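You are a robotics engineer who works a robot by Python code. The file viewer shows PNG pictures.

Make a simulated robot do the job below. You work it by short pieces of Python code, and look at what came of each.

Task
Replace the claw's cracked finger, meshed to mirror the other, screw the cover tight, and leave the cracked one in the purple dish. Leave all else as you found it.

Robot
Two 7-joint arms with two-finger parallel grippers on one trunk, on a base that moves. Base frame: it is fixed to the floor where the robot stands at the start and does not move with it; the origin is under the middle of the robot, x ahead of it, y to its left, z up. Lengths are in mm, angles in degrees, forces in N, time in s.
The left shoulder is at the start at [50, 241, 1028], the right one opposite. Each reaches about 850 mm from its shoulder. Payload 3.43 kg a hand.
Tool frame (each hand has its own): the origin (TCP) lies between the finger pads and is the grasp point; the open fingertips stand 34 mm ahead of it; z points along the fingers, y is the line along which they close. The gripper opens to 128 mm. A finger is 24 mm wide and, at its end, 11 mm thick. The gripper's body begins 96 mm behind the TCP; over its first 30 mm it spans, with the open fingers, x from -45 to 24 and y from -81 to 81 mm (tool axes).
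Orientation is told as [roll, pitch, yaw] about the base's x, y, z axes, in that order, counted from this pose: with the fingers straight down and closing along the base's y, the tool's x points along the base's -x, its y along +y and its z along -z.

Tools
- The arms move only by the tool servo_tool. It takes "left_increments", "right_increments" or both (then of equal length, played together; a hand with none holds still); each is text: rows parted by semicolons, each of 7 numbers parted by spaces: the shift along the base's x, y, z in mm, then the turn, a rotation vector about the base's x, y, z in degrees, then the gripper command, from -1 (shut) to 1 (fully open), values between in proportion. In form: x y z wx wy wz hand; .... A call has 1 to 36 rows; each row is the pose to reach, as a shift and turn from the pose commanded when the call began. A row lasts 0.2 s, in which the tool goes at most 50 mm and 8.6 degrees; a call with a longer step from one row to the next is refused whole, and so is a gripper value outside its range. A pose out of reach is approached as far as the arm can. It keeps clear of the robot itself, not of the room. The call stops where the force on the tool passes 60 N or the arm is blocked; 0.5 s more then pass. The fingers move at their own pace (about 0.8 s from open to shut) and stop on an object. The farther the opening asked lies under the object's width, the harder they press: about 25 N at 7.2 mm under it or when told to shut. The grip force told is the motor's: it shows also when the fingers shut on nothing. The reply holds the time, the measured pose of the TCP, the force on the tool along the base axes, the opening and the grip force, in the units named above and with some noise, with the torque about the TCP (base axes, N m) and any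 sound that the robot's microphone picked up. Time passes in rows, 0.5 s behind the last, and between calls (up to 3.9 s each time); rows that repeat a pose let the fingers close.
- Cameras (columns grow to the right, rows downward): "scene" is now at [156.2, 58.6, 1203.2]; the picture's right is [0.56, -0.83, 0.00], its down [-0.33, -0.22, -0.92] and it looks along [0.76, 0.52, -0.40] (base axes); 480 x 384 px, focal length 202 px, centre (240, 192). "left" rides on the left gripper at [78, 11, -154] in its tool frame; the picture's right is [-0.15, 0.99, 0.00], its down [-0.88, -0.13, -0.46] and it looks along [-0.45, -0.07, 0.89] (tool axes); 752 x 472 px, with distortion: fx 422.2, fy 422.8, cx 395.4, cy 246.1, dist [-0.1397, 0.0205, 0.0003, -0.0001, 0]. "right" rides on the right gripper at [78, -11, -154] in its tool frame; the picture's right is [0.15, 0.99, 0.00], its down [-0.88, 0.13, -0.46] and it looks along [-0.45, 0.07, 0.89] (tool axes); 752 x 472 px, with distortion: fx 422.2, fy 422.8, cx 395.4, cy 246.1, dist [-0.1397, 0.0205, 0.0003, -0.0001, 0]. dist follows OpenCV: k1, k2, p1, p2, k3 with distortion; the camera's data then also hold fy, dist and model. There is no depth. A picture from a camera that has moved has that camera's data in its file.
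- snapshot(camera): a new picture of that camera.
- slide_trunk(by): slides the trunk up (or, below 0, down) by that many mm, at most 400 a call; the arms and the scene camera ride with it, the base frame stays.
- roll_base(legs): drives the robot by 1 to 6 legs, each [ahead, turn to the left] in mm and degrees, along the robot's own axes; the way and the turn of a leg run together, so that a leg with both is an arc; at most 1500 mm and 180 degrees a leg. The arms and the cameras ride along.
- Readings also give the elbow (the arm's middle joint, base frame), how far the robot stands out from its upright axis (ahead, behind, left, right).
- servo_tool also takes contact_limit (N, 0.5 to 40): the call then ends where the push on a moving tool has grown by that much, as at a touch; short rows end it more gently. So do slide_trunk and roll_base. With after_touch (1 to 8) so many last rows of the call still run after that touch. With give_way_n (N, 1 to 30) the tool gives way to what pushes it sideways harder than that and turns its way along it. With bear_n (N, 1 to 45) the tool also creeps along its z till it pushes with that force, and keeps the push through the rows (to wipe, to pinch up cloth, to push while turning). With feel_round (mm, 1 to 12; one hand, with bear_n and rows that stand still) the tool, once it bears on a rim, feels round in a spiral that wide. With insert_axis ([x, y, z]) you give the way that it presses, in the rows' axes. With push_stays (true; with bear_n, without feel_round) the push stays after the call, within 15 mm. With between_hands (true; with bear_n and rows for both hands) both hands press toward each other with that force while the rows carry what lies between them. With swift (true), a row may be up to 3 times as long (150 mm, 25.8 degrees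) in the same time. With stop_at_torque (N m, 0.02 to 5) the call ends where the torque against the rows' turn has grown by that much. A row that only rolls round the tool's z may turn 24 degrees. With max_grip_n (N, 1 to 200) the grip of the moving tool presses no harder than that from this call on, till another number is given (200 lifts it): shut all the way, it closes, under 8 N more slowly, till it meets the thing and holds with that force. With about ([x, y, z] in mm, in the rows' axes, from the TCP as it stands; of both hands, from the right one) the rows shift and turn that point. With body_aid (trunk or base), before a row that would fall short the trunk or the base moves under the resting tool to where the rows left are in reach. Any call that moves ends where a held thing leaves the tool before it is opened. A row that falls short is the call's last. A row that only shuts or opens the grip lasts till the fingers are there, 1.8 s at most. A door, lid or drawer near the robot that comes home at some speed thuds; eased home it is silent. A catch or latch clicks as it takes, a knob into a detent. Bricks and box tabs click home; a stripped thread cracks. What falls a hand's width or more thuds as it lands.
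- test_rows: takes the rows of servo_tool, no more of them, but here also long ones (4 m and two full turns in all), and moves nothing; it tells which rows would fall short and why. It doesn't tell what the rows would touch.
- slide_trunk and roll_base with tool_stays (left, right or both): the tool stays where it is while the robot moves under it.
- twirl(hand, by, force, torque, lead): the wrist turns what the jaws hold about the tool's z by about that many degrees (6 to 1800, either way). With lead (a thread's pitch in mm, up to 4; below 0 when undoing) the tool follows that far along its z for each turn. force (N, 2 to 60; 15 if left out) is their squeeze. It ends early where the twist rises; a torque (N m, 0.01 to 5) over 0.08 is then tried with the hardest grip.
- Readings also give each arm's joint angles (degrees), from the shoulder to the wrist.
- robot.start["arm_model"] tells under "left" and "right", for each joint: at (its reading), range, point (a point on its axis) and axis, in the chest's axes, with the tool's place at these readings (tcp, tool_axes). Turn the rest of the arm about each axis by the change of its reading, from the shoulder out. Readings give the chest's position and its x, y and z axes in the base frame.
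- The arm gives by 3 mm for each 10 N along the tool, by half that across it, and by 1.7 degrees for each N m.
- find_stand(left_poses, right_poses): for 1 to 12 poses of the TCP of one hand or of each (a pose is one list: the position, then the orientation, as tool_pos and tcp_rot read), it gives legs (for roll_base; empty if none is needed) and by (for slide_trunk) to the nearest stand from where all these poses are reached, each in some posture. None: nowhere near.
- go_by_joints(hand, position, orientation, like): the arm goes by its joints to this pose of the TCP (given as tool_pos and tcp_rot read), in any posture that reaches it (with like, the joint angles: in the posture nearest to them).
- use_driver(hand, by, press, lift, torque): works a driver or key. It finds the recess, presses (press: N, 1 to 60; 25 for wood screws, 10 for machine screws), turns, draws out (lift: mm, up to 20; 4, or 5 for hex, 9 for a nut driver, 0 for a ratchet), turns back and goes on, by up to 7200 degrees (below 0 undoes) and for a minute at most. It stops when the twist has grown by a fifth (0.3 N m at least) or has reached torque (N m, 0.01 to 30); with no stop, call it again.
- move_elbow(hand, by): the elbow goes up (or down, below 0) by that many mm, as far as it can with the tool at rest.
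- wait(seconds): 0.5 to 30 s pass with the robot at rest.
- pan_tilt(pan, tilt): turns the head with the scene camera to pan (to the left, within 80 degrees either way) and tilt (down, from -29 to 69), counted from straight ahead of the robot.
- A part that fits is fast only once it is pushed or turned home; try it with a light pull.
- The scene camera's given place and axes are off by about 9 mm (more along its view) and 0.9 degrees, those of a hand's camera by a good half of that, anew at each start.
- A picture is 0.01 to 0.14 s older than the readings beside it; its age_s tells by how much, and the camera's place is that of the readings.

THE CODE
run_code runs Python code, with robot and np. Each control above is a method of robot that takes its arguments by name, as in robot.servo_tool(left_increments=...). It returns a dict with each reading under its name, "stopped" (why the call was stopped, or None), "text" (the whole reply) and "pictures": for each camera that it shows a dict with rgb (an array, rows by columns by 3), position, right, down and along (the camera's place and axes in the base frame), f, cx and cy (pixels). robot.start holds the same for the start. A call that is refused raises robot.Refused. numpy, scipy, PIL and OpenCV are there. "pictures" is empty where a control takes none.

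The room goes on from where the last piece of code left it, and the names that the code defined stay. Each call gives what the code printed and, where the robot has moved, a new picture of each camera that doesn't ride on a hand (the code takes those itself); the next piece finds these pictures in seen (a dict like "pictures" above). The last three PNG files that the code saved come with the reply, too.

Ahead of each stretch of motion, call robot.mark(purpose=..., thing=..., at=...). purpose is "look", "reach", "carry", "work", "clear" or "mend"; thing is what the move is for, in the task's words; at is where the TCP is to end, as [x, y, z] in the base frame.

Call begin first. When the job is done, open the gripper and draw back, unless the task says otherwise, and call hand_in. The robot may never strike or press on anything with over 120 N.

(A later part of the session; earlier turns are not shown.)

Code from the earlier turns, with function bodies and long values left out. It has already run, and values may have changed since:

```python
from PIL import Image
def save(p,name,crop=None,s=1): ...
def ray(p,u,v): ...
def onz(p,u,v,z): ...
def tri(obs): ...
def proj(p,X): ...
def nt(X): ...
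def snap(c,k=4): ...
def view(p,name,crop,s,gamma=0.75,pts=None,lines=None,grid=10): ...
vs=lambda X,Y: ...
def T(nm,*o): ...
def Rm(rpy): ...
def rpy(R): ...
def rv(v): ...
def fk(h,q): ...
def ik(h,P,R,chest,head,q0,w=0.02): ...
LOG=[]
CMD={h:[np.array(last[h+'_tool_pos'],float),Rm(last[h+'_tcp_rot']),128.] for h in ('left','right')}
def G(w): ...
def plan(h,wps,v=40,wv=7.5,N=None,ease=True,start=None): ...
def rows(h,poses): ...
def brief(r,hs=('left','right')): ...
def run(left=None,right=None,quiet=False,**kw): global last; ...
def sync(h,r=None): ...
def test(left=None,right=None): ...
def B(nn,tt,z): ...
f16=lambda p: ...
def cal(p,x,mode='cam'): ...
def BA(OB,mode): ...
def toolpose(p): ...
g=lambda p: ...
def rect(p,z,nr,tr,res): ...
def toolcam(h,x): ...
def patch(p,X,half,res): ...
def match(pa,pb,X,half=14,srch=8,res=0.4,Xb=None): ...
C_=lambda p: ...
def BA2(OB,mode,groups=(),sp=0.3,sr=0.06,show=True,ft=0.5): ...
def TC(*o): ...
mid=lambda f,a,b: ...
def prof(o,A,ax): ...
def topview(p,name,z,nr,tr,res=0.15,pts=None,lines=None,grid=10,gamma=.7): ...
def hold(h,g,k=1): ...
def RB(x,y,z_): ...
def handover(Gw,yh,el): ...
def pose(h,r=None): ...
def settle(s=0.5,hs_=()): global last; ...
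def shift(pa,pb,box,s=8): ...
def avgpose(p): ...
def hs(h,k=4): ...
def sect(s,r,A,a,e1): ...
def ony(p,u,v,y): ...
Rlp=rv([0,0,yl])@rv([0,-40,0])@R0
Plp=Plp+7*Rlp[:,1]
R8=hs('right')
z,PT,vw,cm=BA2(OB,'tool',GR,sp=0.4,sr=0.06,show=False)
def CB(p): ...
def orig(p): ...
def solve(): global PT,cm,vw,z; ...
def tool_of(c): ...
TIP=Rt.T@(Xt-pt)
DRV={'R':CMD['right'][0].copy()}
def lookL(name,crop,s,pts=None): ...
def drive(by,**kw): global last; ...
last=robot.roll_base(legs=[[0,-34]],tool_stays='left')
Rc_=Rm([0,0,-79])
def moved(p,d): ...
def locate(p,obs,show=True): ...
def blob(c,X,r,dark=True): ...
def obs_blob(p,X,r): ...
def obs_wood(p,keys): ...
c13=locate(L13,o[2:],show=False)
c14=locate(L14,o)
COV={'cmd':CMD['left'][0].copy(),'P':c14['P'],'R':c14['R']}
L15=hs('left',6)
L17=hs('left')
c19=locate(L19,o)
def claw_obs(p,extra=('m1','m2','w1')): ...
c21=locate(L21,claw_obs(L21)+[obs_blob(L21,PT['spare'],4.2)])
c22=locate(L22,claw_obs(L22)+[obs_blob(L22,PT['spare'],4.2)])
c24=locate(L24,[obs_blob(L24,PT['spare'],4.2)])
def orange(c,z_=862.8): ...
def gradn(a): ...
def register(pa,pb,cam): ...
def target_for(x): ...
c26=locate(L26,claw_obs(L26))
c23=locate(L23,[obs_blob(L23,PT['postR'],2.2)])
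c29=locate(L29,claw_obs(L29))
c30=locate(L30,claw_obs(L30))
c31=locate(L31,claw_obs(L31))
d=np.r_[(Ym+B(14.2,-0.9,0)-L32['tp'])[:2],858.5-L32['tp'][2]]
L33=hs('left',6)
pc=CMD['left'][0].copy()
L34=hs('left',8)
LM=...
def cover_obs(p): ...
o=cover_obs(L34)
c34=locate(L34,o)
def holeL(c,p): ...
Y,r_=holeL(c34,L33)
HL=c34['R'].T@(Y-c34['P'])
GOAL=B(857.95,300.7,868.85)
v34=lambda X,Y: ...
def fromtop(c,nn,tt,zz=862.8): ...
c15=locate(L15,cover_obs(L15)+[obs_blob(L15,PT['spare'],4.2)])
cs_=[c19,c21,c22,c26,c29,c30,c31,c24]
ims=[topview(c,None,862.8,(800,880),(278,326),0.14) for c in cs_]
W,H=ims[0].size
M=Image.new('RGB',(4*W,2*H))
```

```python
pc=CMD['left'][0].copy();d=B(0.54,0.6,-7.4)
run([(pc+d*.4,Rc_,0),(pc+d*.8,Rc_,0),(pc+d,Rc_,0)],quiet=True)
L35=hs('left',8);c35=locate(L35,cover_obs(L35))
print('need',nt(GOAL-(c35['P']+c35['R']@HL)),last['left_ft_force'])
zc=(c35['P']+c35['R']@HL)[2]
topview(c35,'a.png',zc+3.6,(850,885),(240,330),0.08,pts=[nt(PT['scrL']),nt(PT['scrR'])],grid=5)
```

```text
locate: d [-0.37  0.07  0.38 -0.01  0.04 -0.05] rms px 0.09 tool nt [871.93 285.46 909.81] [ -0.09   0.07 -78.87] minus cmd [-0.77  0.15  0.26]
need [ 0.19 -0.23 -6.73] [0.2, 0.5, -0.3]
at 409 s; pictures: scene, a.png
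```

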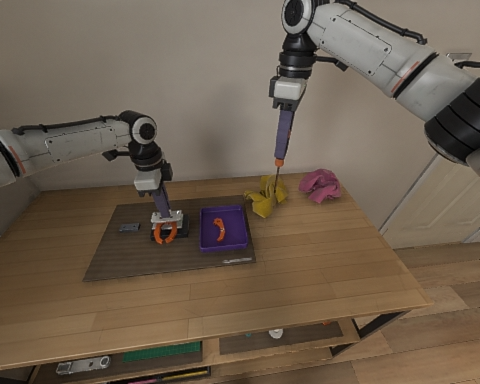

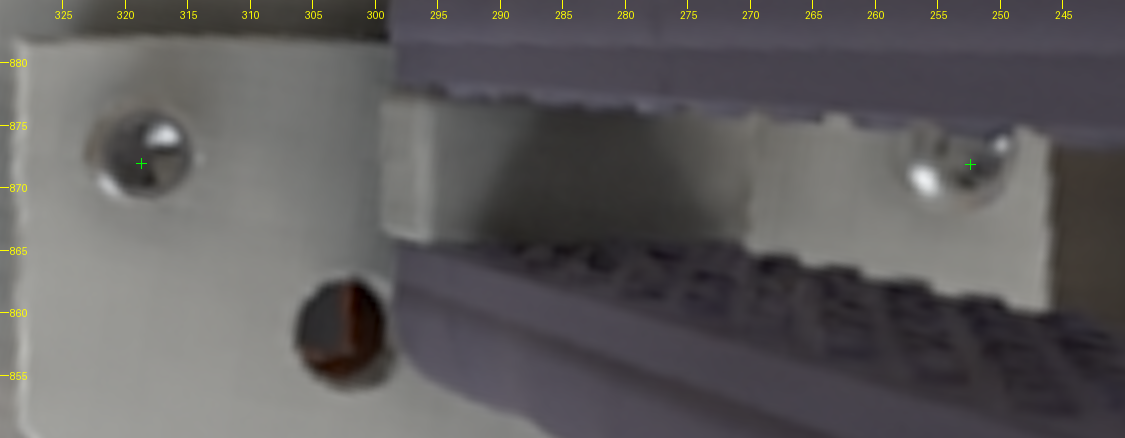

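```python
pc=CMD['left'][0]+B(0,-0.1,0)
run([(pc-[0,0,dz],Rc_,0) for dz in (0.7,1.5,2.3,3.1,3.9,4.7,5.4,6.1,6.7,7.3,7.9,8.5)],contact_limit=4);CMD['left'][1]=Rc_
L36=hs('left',8);c36=locate(L36,cover_obs(L36))
print('need',nt(GOAL-(c36['P']+c36['R']@HL)),shift(L33,L36,(312,105,345,140)))
ims=[topview(c,None,876.4,(850,885),(240,330),0.08,pts=[nt(PT['scrL']),nt(PT['scrR'])],grid=5) for c in(c14,c36)]
W,H=ims[0].size;M=Image.new('RGB',(W,2*H))
for i,im in enumerate(ims):M.paste(im,(0,i*H))
M.save('a.png');view(c36,'b.png',(200,50,470,310),4,grid=20)
```

```text
t 411.7 stopped: stopped in row 12 (left hand): the force on the tool changed by as much as was asked; the commanded pose now lies on the row's line, as far along as the tool got
  left [802.0, 446.2, 904.0] [0.0, 0.1, -78.8] F [-0.4, -0.1, -0.2] T [0.01, 0.01, -0.01] w 11.3 gf 15.9 
    q [92.1, 19.1, -103.6, 60.7, 98.2, -79.9, -50.0] elbow [533.1, 572.8, 1189.0]
   left joints allow a turn about the tool's z of : [120.0, -220.0]
   stops so far : 1
   stopped in row 12 (left hand) : the force on the tool changed by as much as was asked; the commanded pose now lies on the row's line, as far along as the tool got
locate: d [ 0.57  0.69  0.47 -0.02  0.04 -0.06] rms px 0.17 tool nt [872.49 285.26 903.52] [ -0.1    0.11 -78.91] minus cmd [ 0.08  0.28 -0.48]
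need [-0.37 -0.06 -0.45] [ 3.89 -6.95  0.74]
at 412 s; pictures: scene, a.png, b.png
```

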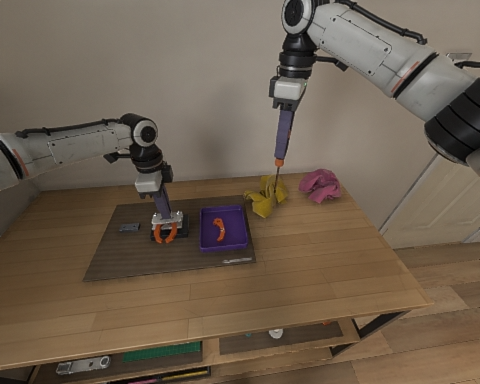

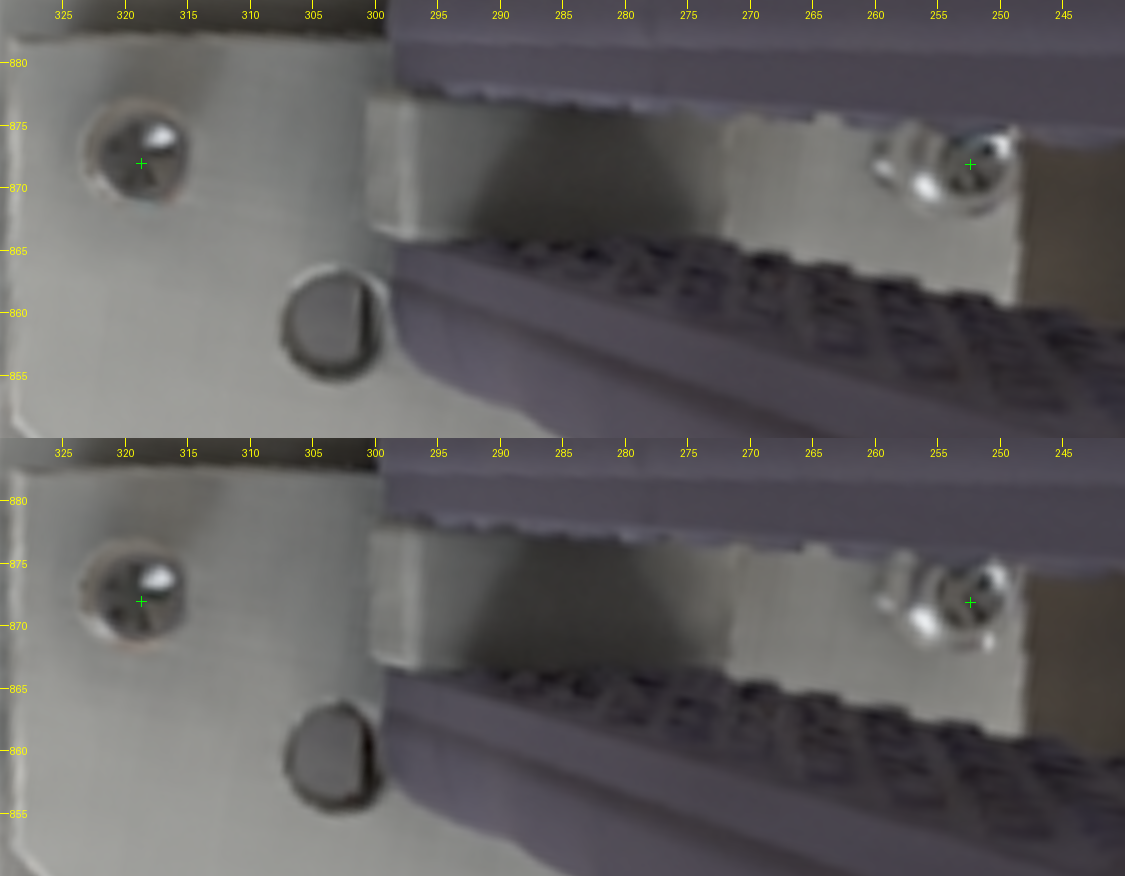

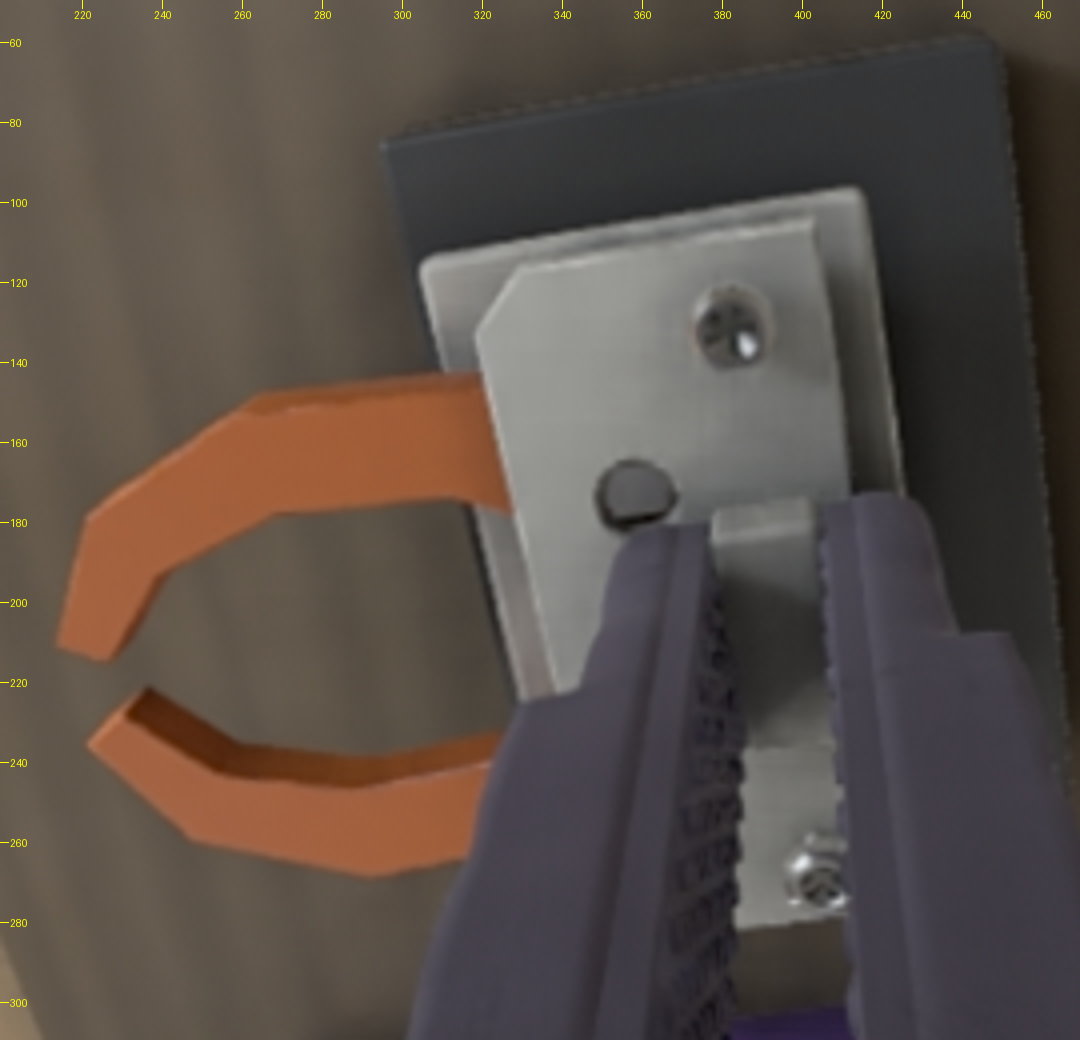

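```python
pc=CMD['left'][0].copy()
robot.mark(purpose="clear",thing="cover",at=Plp.round(0).tolist())
run([(pc,Rc_,16),(pc,Rc_,22),(pc,Rc_,26),(pc+[0,0,4],Rc_,26),(pc+[0,0,14],Rc_,28),(pc+[0,0,26],Rc_,32)],quiet=True)
L37=hs('left',8);c37=locate(L37,cover_obs(L37))
ims=[topview(c,None,876.4,(835,890),(240,330),0.1,pts=[nt(PT['scrL']),nt(PT['scrR'])],grid=5) for c in(c13,c37)]
W,H=ims[0].size;M=Image.new('RGB',(W,2*H))
for i,im in enumerate(ims):M.paste(im,(0,i*H))
M.save('a.png')
ims=[topview(c,None,862.8,(775,860),(245,325),0.15) for c in(c13,c37)]
W,H=ims[0].size;M=Image.new('RGB',(2*W,H))
for i,im in enumerate(ims):M.paste(im,(i*W,0))
M.save('b.png')
print([nt(blob(c37,PT[k],4.4)[0]) for k in('pinL','pinR')])
```

```text
locate: d [ 0.18  0.92  0.64 -0.02  0.07 -0.07] rms px 0.10 tool nt [872.09 285.71 928.68] [ -0.15   0.1  -78.91] minus cmd [-0.31  0.73 -1.32]
[array([857.53, 301.1 , 868.85]), array([857.62, 271.16, 868.95])]
at 414 s; pictures: scene, a.png, b.png
```

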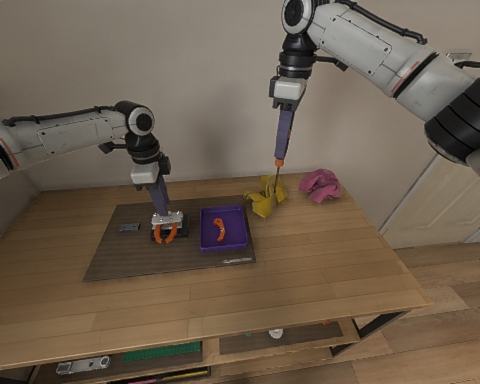

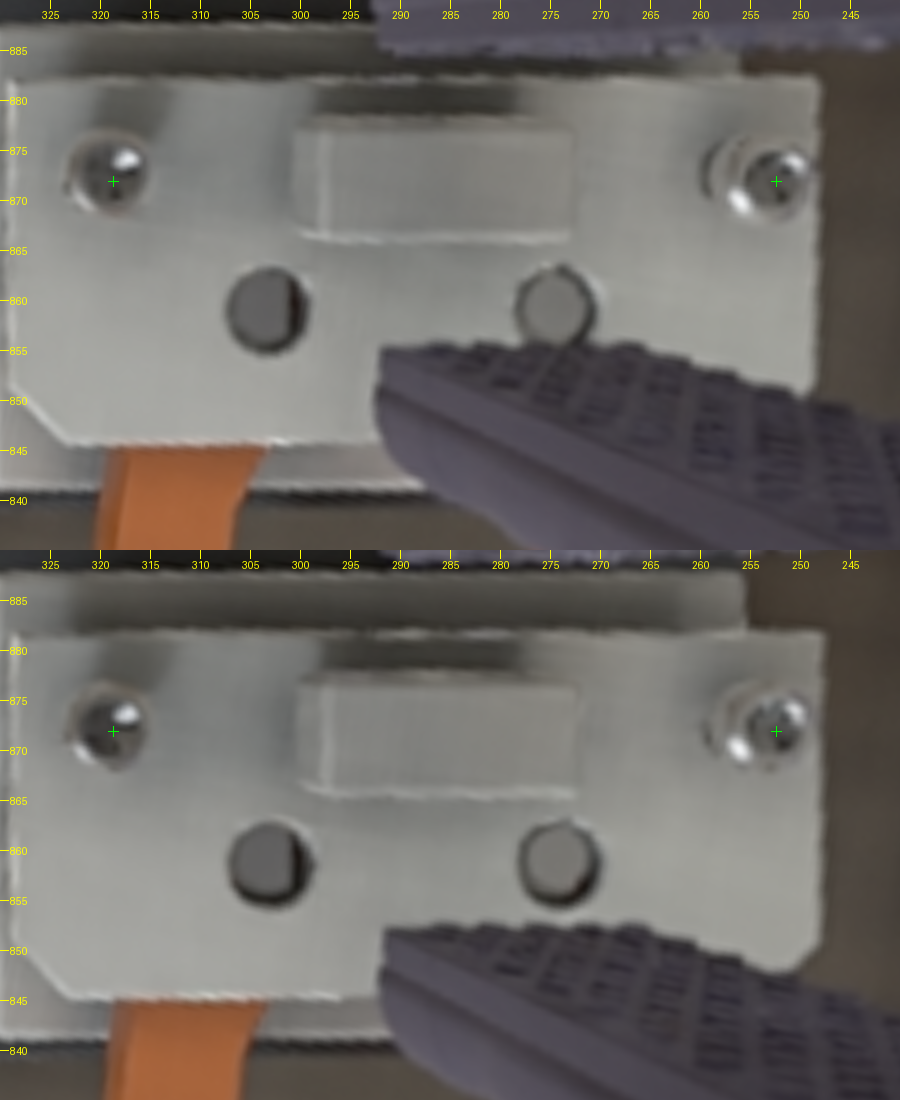

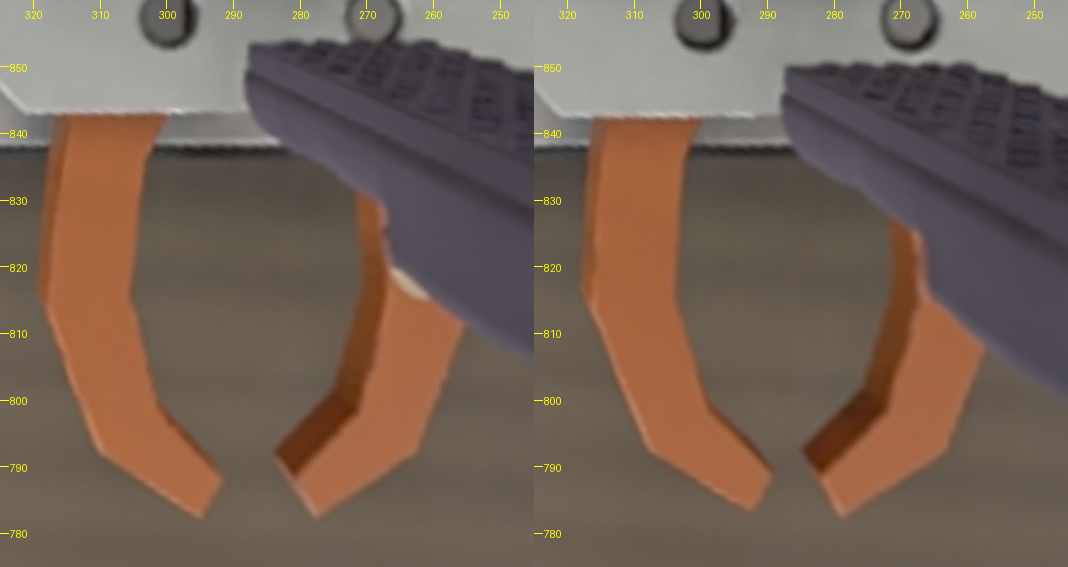

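```python
pc=CMD['left'][0].copy()
run(plan('left',[(pc+B(-25,14,20),rv([0,0,8])@Rc_,45),(Plp,Rlp,70)],v=30),quiet=True)
robot.mark(purpose="reach",thing="left cover screw, with the screwdriver",at=(DRV['L']+[0,0,4]).round(0).tolist())
last=robot.roll_base(legs=[[0,34]],tool_stays='left');LOG.append(last);brief(last);print(last['chest position'],last['robot x, y, heading'])
sync('left');sync('right')
L38=hs('left',6);R12=hs('right',6)
c38=locate(L38,[obs_blob(L38,PT['b1'],2.7),obs_blob(L38,PT['b2'],2.7)]+obs_wood(L38,['w1','w2','w3','m1']))
cr12=locate(R12,[obs_blob(R12,PT['pinL'],4.4),obs_blob(R12,PT['pinR'],4.4)]+obs_wood(R12,['w1','w2','w4']))
tipw=cr12['P']+cr12['R']@TIP;print(nt(tipw))
v38=view(c38,'a.png',(345,195,480,320),8,pts=[PT['scrL']+[0,0,3.8],PT['scrR']+[0,0,3.8],tipw])
view(cr12,'b.png',(360,40,480,200),6,pts=[PT['scrL']+[0,0,3.8],PT['scrR']+[0,0,3.8],tipw])
```

```text
t 422.8 stopped: None
  left [672.4, 505.3, 934.8] [-0.2, -39.9, -19.4] F [0.1, -0.4, -0.4] T [0.0, -0.04, 0.02] w 70.2 gf 0.0 
    q [87.5, 20.9, -99.0, 92.2, 81.7, -40.6, 8.9] elbow [256.4, 663.3, 1167.5]
  right [793.9, 485.2, 1093.6] [0.3, -0.2, 107.5] F [-0.1, -0.1, -0.5] T [0.0, 0.06, 0.0] w 32.7 gf 24.3 
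    q [98.8, 19.8, -75.7, 54.3, 87.0, -108.8, -25.9] elbow [734.0, 206.8, 1231.0]
   stops so far : 1
[258.1, 183.8, 1183.0] [262.0, 185.4, 46.3]
locate: d [ 0.36  0.37 -0.27 -0.02  0.01  0.04] rms px 0.16 tool nt [757.46 367.44 934.49] [ -0.24 -39.93 -19.3 ] minus cmd [ 0.99 -0.28 -0.31]
locate: d [-0.16 -0.04  0.47 -0.01  0.08 -0.09] rms px 0.16 tool nt [ 871.47  325.43 1094.27] [  0.34  -0.2  107.4 ] minus cmd [-0.43  0.63  0.67]
[870.73 324.87 919.87]
at 423 s; pictures: scene, a.png, b.png
```

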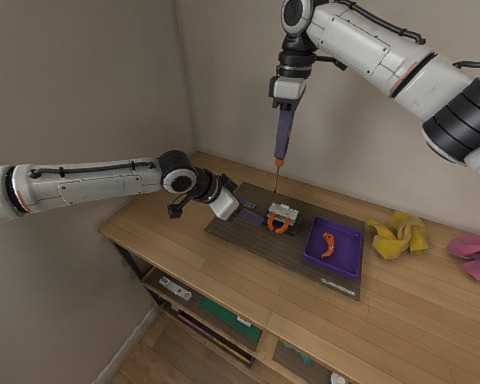

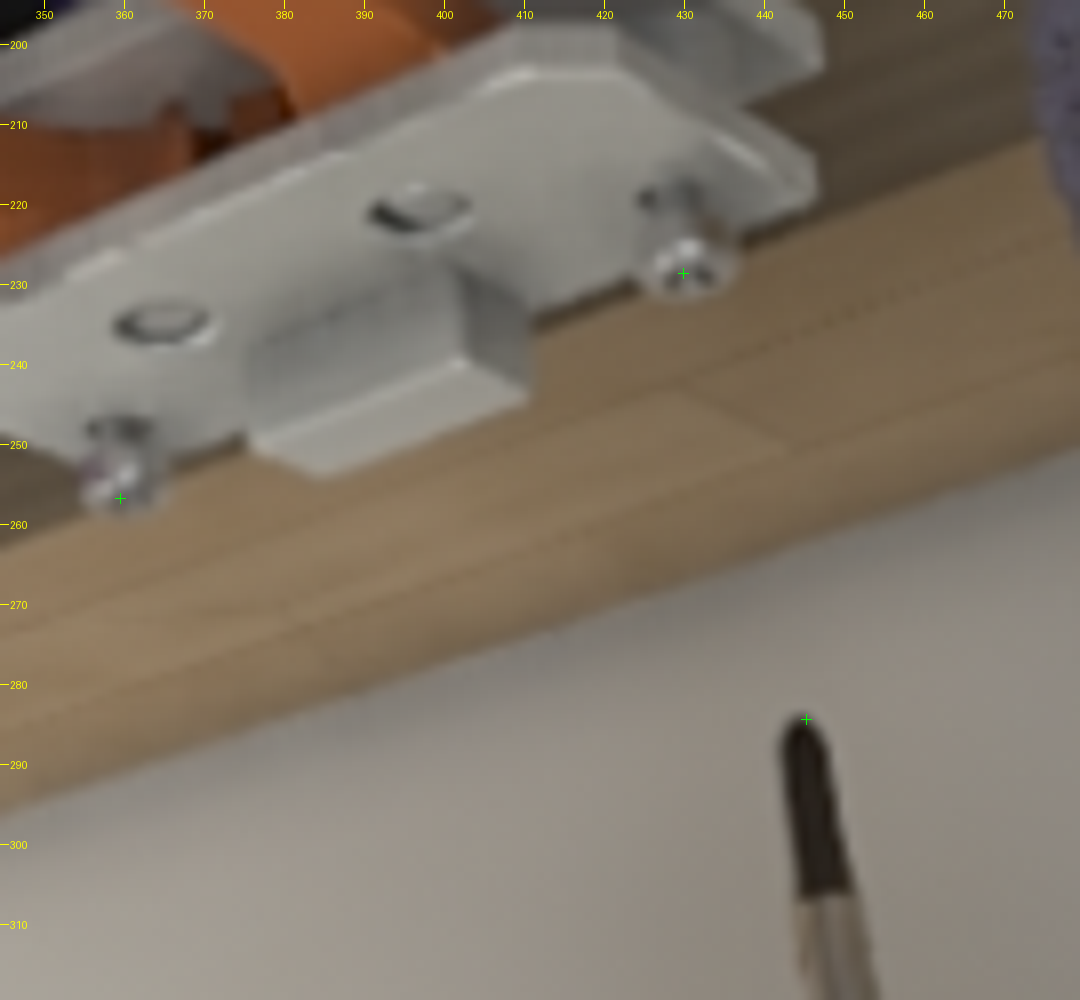

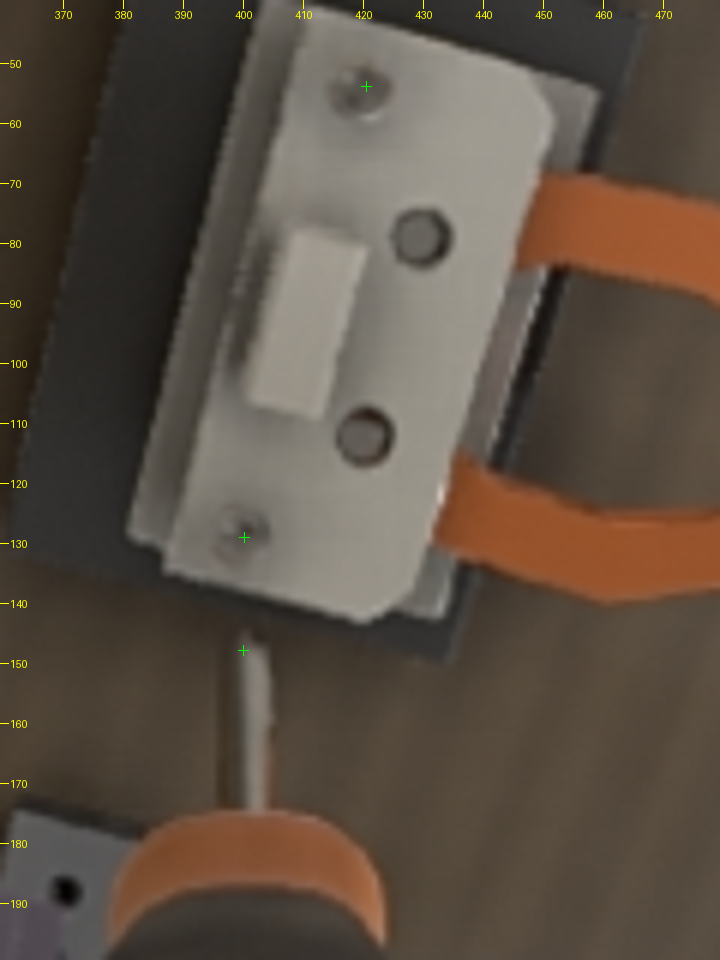

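```python
Rd3=Rm([0,0,107.5]);aimL=B(872.1,319.0,876.5+5)
Pd3=aimL-Rd3@TIP+(CMD['right'][0]-cr12['P'])+B(0,0.3,0)
run(right=plan('right',[(Pd3+[0,0,10],Rd3,0),(Pd3,None,0)],v=11),quiet=True)
def tipcheck(aim,crop):
    pr=hs('right',4);pl_=hs('left',4)
    cr=locate(pr,[obs_blob(pr,PT['pinL'],4.4),obs_blob(pr,PT['pinR'],4.4)],show=False)
    cl=locate(pl_,[obs_blob(pl_,PT['b1'],2.7),obs_blob(pl_,PT['b2'],2.7)]+obs_wood(pl_,['w1','w2','w3','m1']),show=False)
    tw=cr['P']+cr['R']@TIP;print('tip - aim',nt(tw-aim))
    view(cl,'a.png',crop,12,pts=[aim,aim-[0,0,5],aim-[0,0,8.8]]);view(cr,'b.png',(370,115,435,180),10,pts=[aim-[0,0,5]])
    return tw
tw=tipcheck(aimL,(398,200,463,265))
```

```text
tip - aim [ 1.01 -0.46  0.26]
at 424 s; pictures: scene, a.png, b.png
```

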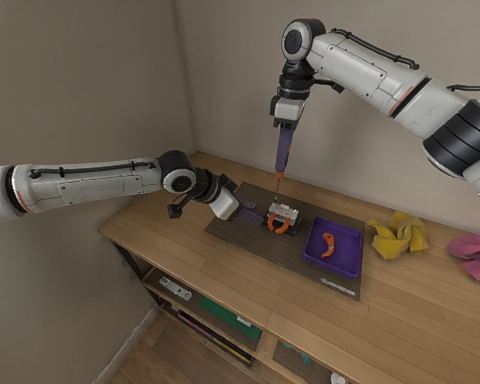

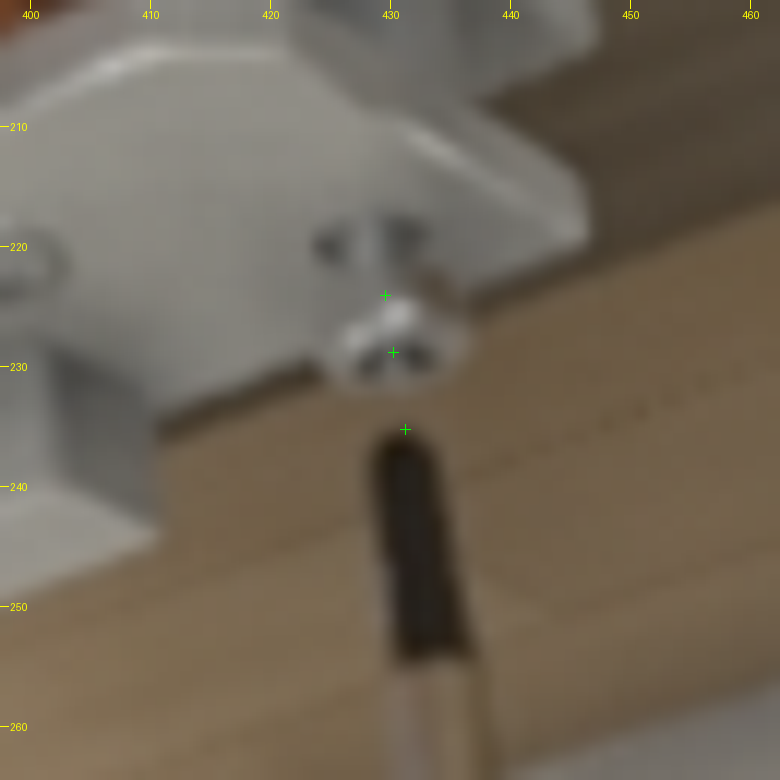

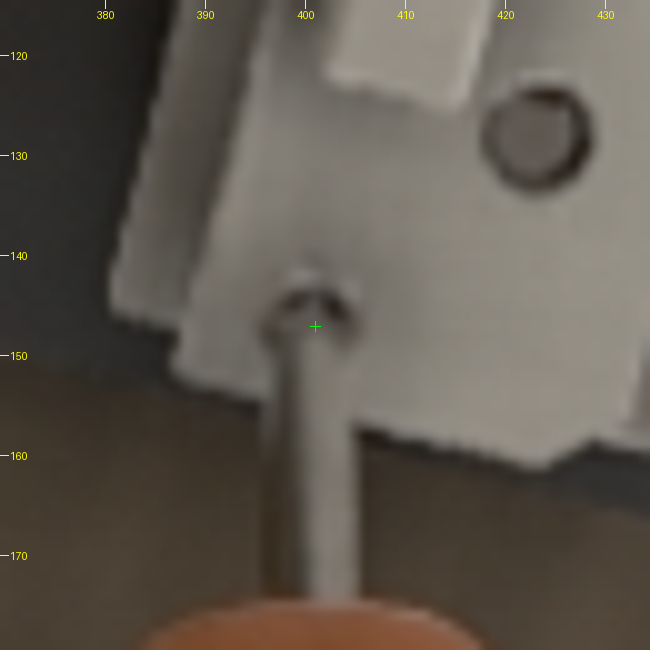

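```python
robot.mark(purpose="work",thing="left cover screw",at=CMD['right'][0].round(0).tolist())
def lookL(name,crop,s,pts=None):
    p=hs('left');c=locate(p,[obs_blob(p,PT['b1'],2.7),obs_blob(p,PT['b2'],2.7)]+obs_wood(p,['w1','w2','w3','m1']),show=False);view(c,name,crop,s,pts=pts);return c
drive(2400);tot=last['turned']
c=lookL('a.png',(398,200,463,265),12,[PT['scrL'],PT['scrL']+[0,0,3.8]])
```

```text
t 473.6 stopped: None
  right [796.3, 477.5, 1052.1] [0.2, 0.0, -46.8] F [0.5, -0.4, -0.6] T [-0.03, 0.03, 0.02] w 32.5 gf 23.9 
    q [86.1, 20.6, -60.1, 61.1, 71.7, -112.8, 129.0] elbow [736.1, 203.2, 1176.8]
   stops so far : 1
   turned : 838.0
at 474 s; pictures: scene, a.png
```

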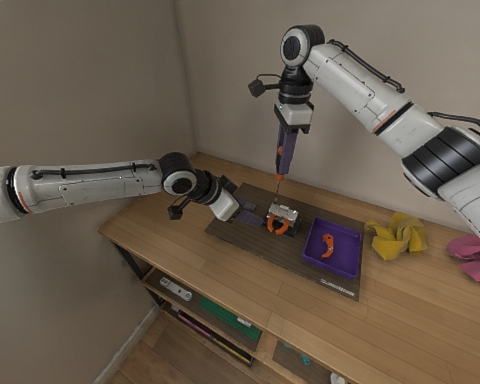

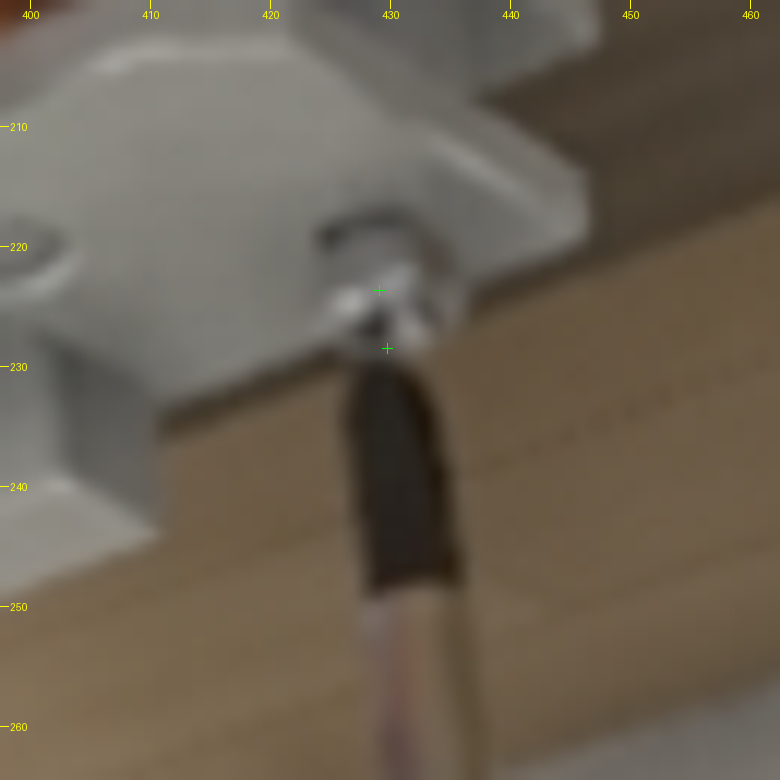

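```python
drive(2400);tot+=last['turned'];print(tot)
c=lookL('a.png',(398,200,463,265),10,[PT['scrL'],PT['scrL']+[0,0,3.8]])
if not last['stopped']:
    drive(1200);tot+=last['turned'];print(tot);print(last['text'][-400:])
    c=lookL('b.png',(345,195,470,280),9,[PT['scrL'],PT['scrR']+[0,0,3.8]])
```

```text
t 522.5 stopped: None
  right [795.1, 479.5, 1051.4] [-0.2, -0.5, -27.2] F [-0.2, 0.3, 0.4] T [-0.03, -0.01, -0.04] w 32.5 gf 23.6 
    q [86.6, 20.4, -61.7, 60.5, 72.5, -112.0, 109.4] elbow [736.5, 205.1, 1180.2]
   stops so far : 1
   turned : 912.0
1750.0
t 529.8 stopped: the twist has grown
  right [796.6, 478.5, 1044.1] [0.2, -0.7, 62.7] F [-0.2, -1.1, 0.4] T [-0.05, 0.11, 0.0] w 32.5 gf 24.4 
    q [89.8, 23.6, -70.7, 62.5, 80.7, -106.1, 21.3] elbow [745.0, 191.8, 1198.7]
   stops so far : 1
   turned : 76.0
1826.0
5, 80.7, -106.1, 21.3]
right_elbow: [745.0, 191.8, 1198.7]
trunk travel left (down, up): [-362.0, 39.0]
robot x, y, heading: [262.0, 185.4, 46.3]
stands out: [631.0, 280.0, 395.0, 419.0]
chest position: [258.7, 184.0, 1189.3]
chest axes: [[0.6895, 0.7243, 0.0001], [-0.7243, 0.6895, 0.0], [-0.0001, -0.0001, 1.0]]
head pan, tilt: [-8.0, 41.9]
stops so far: 1
turned: 76.0
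stopped: the twist has grown
at 530 s; pictures: scene, a.png, b.png
```

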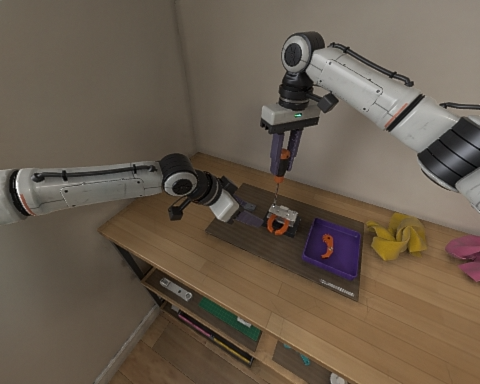

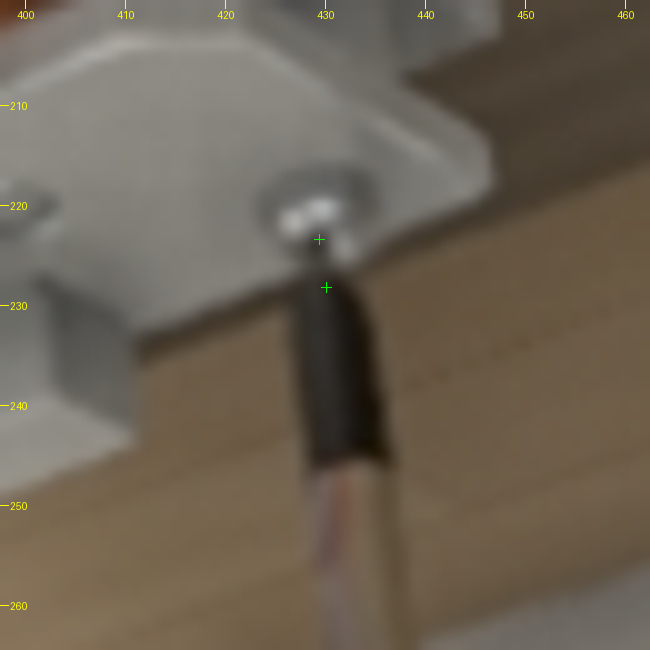

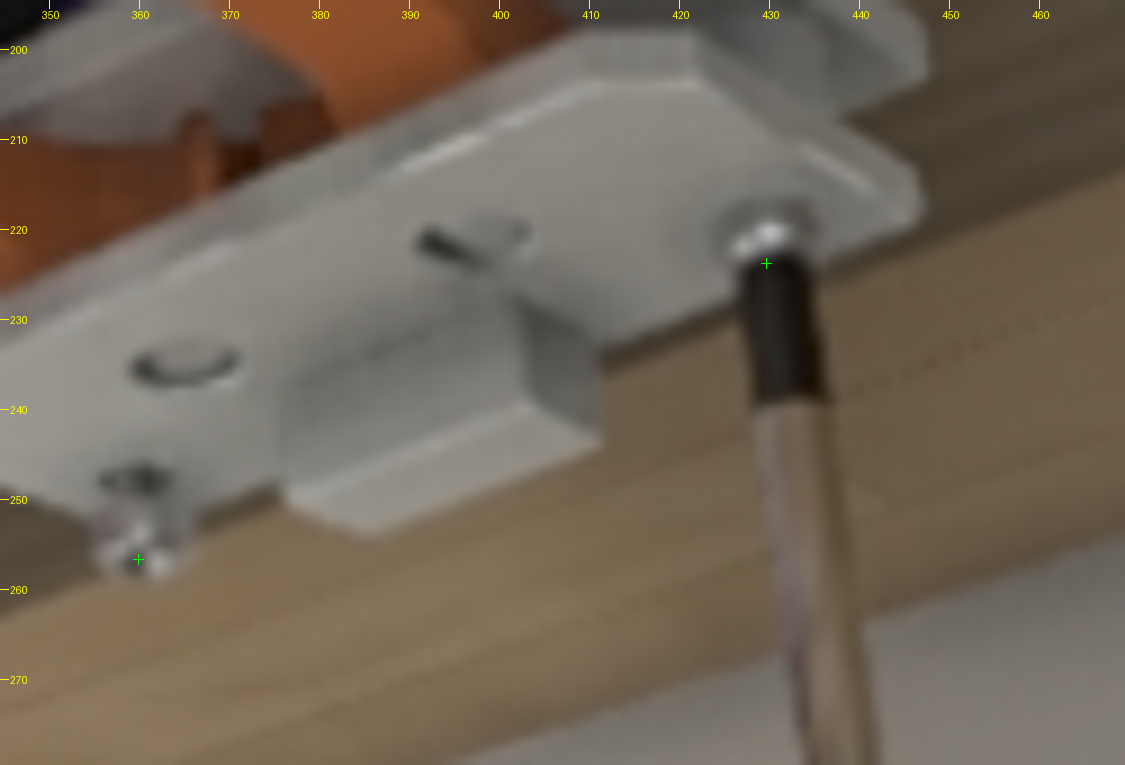

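```python
def snug(tq=0.35,N=20,step=1.2):
    pc,Rc,_=CMD['right'];tp=pc+Rc@TIP;y0=last['right_tcp_rot'][2];ps=[(pc,Rc,0)]*4
    for i in range(1,N+1):
        Rk=rv(Rc[:,2]*step*i)@Rc;ps.append((tp-Rk@TIP,Rk,0))
    run(right=ps,bear_n=12,stop_at_torque=tq);print('turned',y0-last['right_tcp_rot'][2])
Ra=hs('right');snug();Rb=hs('right');print(shift(Ra,Rb,(380,222,420,250)),shift(R8,Rb,(380,222,420,250)))
c=lookL('a.png',(398,200,463,265),10,[PT['scrL']])
```

```text
t 533.1 stopped: stopped in row 10 (right hand): the torque grew by the amount asked; the commanded pose is now the measured one
  right [796.5, 478.4, 1044.1] [0.1, -0.8, 56.7] F [-0.4, -0.8, 3.2] T [-0.06, 0.07, 0.09] w 32.5 gf 24.6 
    q [89.5, 23.5, -70.1, 62.7, 80.1, -106.3, 27.3] elbow [745.6, 190.2, 1191.5]
   right joints allow a turn about the tool's z of : [140.0, -200.0]
   stops so far : 1
   stopped in row 10 (right hand) : the torque grew by the amount asked; the commanded pose is now the measured one
turned 6.0
[0.19 0.05 0.99] [1.44 1.11 0.98]
at 533 s; pictures: scene, a.png
```

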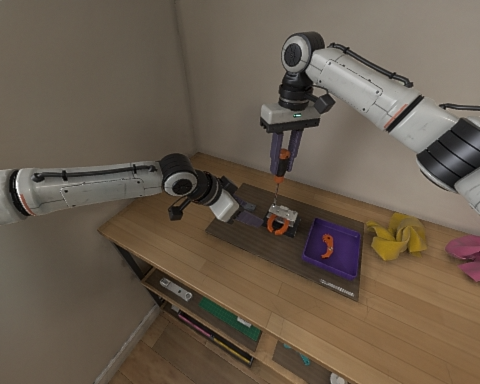

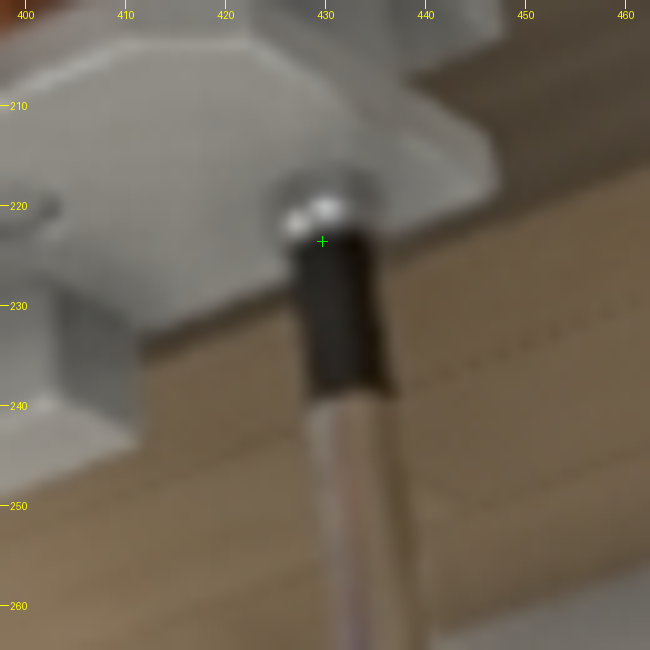

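```python
Rd4=Rm([0,0,58]);aimR=B(872.3,252.6,876.5+5);Pd4=aimR-Rd4@TIP
robot.mark(purpose="reach",thing="right cover screw, with the screwdriver",at=Pd4.round(0).tolist())
pc,Rc,_=CMD['right']
run(right=[(pc+[0,0,2],rv([0,0,1])@Rc,0),(pc+[0,0,7],rv([0,0,1])@Rc,0)]+plan('right',[(pc+[0,0,20],Rd4,0),(np.r_[((pc+Pd4)/2)[:2],1072],None,0),(Pd4+[0,0,10],None,0),(Pd4,None,0)],v=11,start=(pc+[0,0,7],rv([0,0,1])@Rc,0)),quiet=True)
tw=tipcheck(aimR,(330,228,395,293))
```

```text
tip - aim [-0.26  0.54 -0.08]
at 536 s; pictures: scene, a.png, b.png
```

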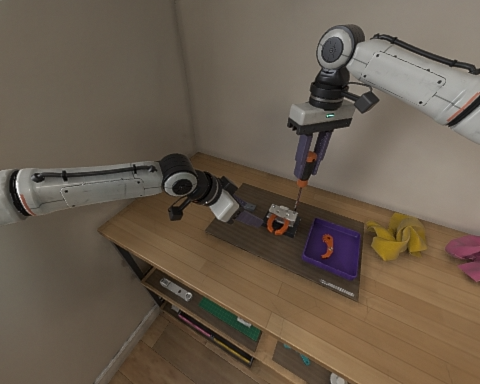

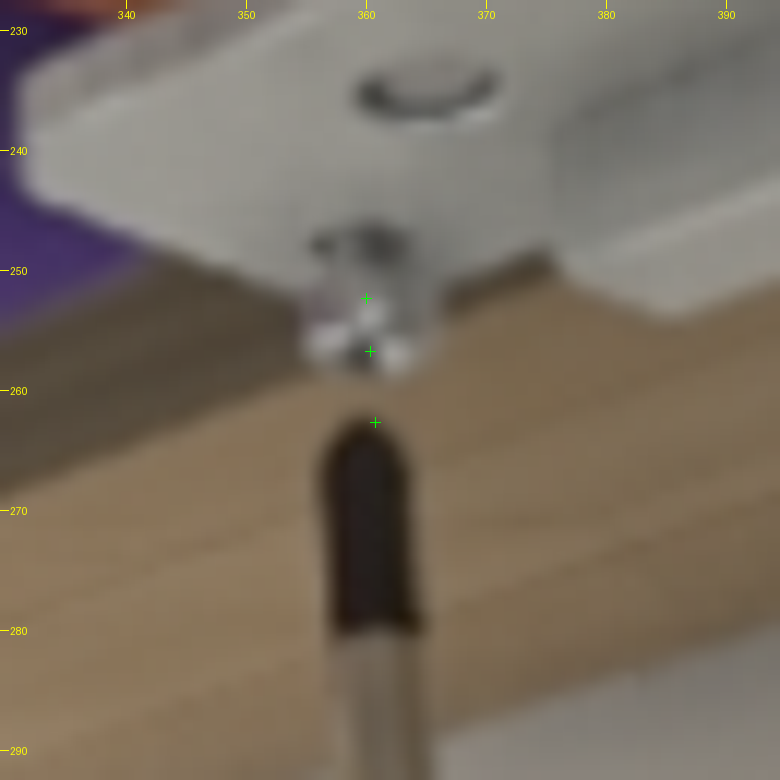

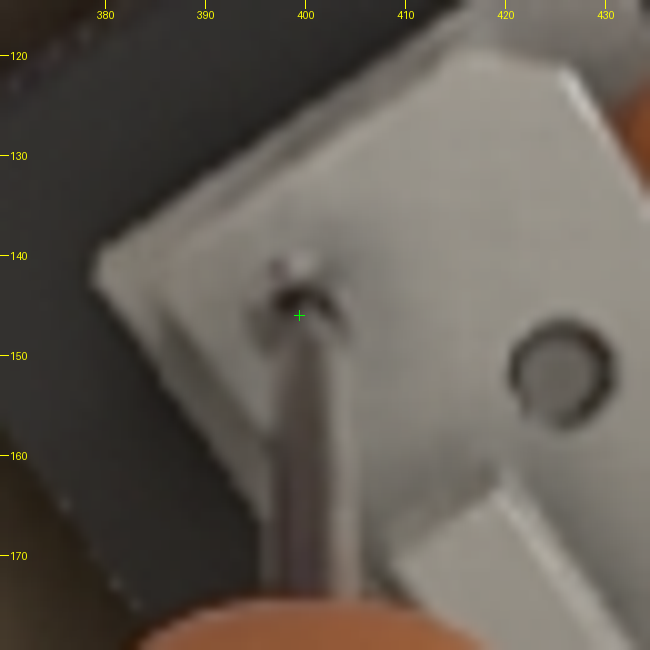

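```python
run(right=[(CMD['right'][0]+[0.9,0.2,-0.5],CMD['right'][1],0)],quiet=True)
robot.mark(purpose="work",thing="right cover screw",at=CMD['right'][0].round(0).tolist())
drive(2400);tot=last['turned']
c=lookL('a.png',(330,228,395,293),12,[PT['scrR'],PT['scrR']+[0,0,3.8]])
```

```text
t 597.3 stopped: None
  right [808.1, 413.7, 1051.3] [0.1, -0.3, -44.5] F [-0.3, 0.1, -1.0] T [0.03, 0.0, -0.01] w 32.7 gf 24.2 
    q [86.8, 34.6, -65.9, 76.1, 81.3, -111.2, 130.1] elbow [764.1, 135.2, 1185.0]
   stops so far : 1
   turned : 908.0
at 597 s; pictures: scene, a.png
```

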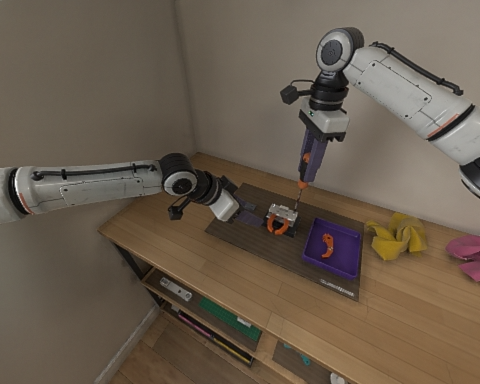

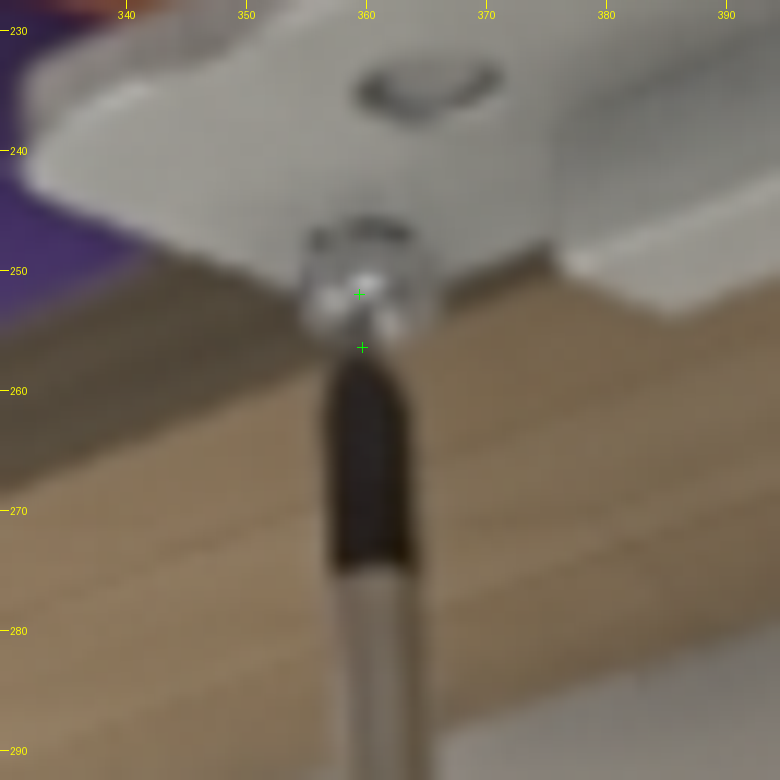

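```python
drive(2400);tot+=last['turned'];print(tot)
c=lookL('a.png',(330,228,395,293),10,[PT['scrR'],PT['scrR']+[0,0,3.8]])
if not last['stopped']:
    drive(600);tot+=last['turned'];print(tot)
c=lookL('b.png',(325,195,455,290),9,[PT['scrL'],PT['scrR']])
```

```text
t 645.9 stopped: None
  right [808.1, 414.2, 1049.9] [-0.1, -0.6, -24.5] F [0.0, 0.1, -0.9] T [0.0, 0.03, 0.02] w 32.7 gf 24.0 
    q [86.8, 34.6, -66.8, 76.4, 81.2, -110.4, 110.5] elbow [763.5, 137.4, 1184.5]
   stops so far : 1
   turned : 912.0
1820.0
t 652.6 stopped: the twist has grown
  right [807.8, 414.5, 1043.6] [-0.1, -1.3, 90.3] F [0.1, 0.3, 0.6] T [-0.02, 0.03, 0.02] w 32.7 gf 23.8 
    q [89.1, 37.0, -71.8, 77.7, 85.4, -105.8, -3.9] elbow [769.3, 120.6, 1194.4]
   stops so far : 1
   turned : 53.0
1873.0
at 653 s; pictures: scene, a.png, b.png
```

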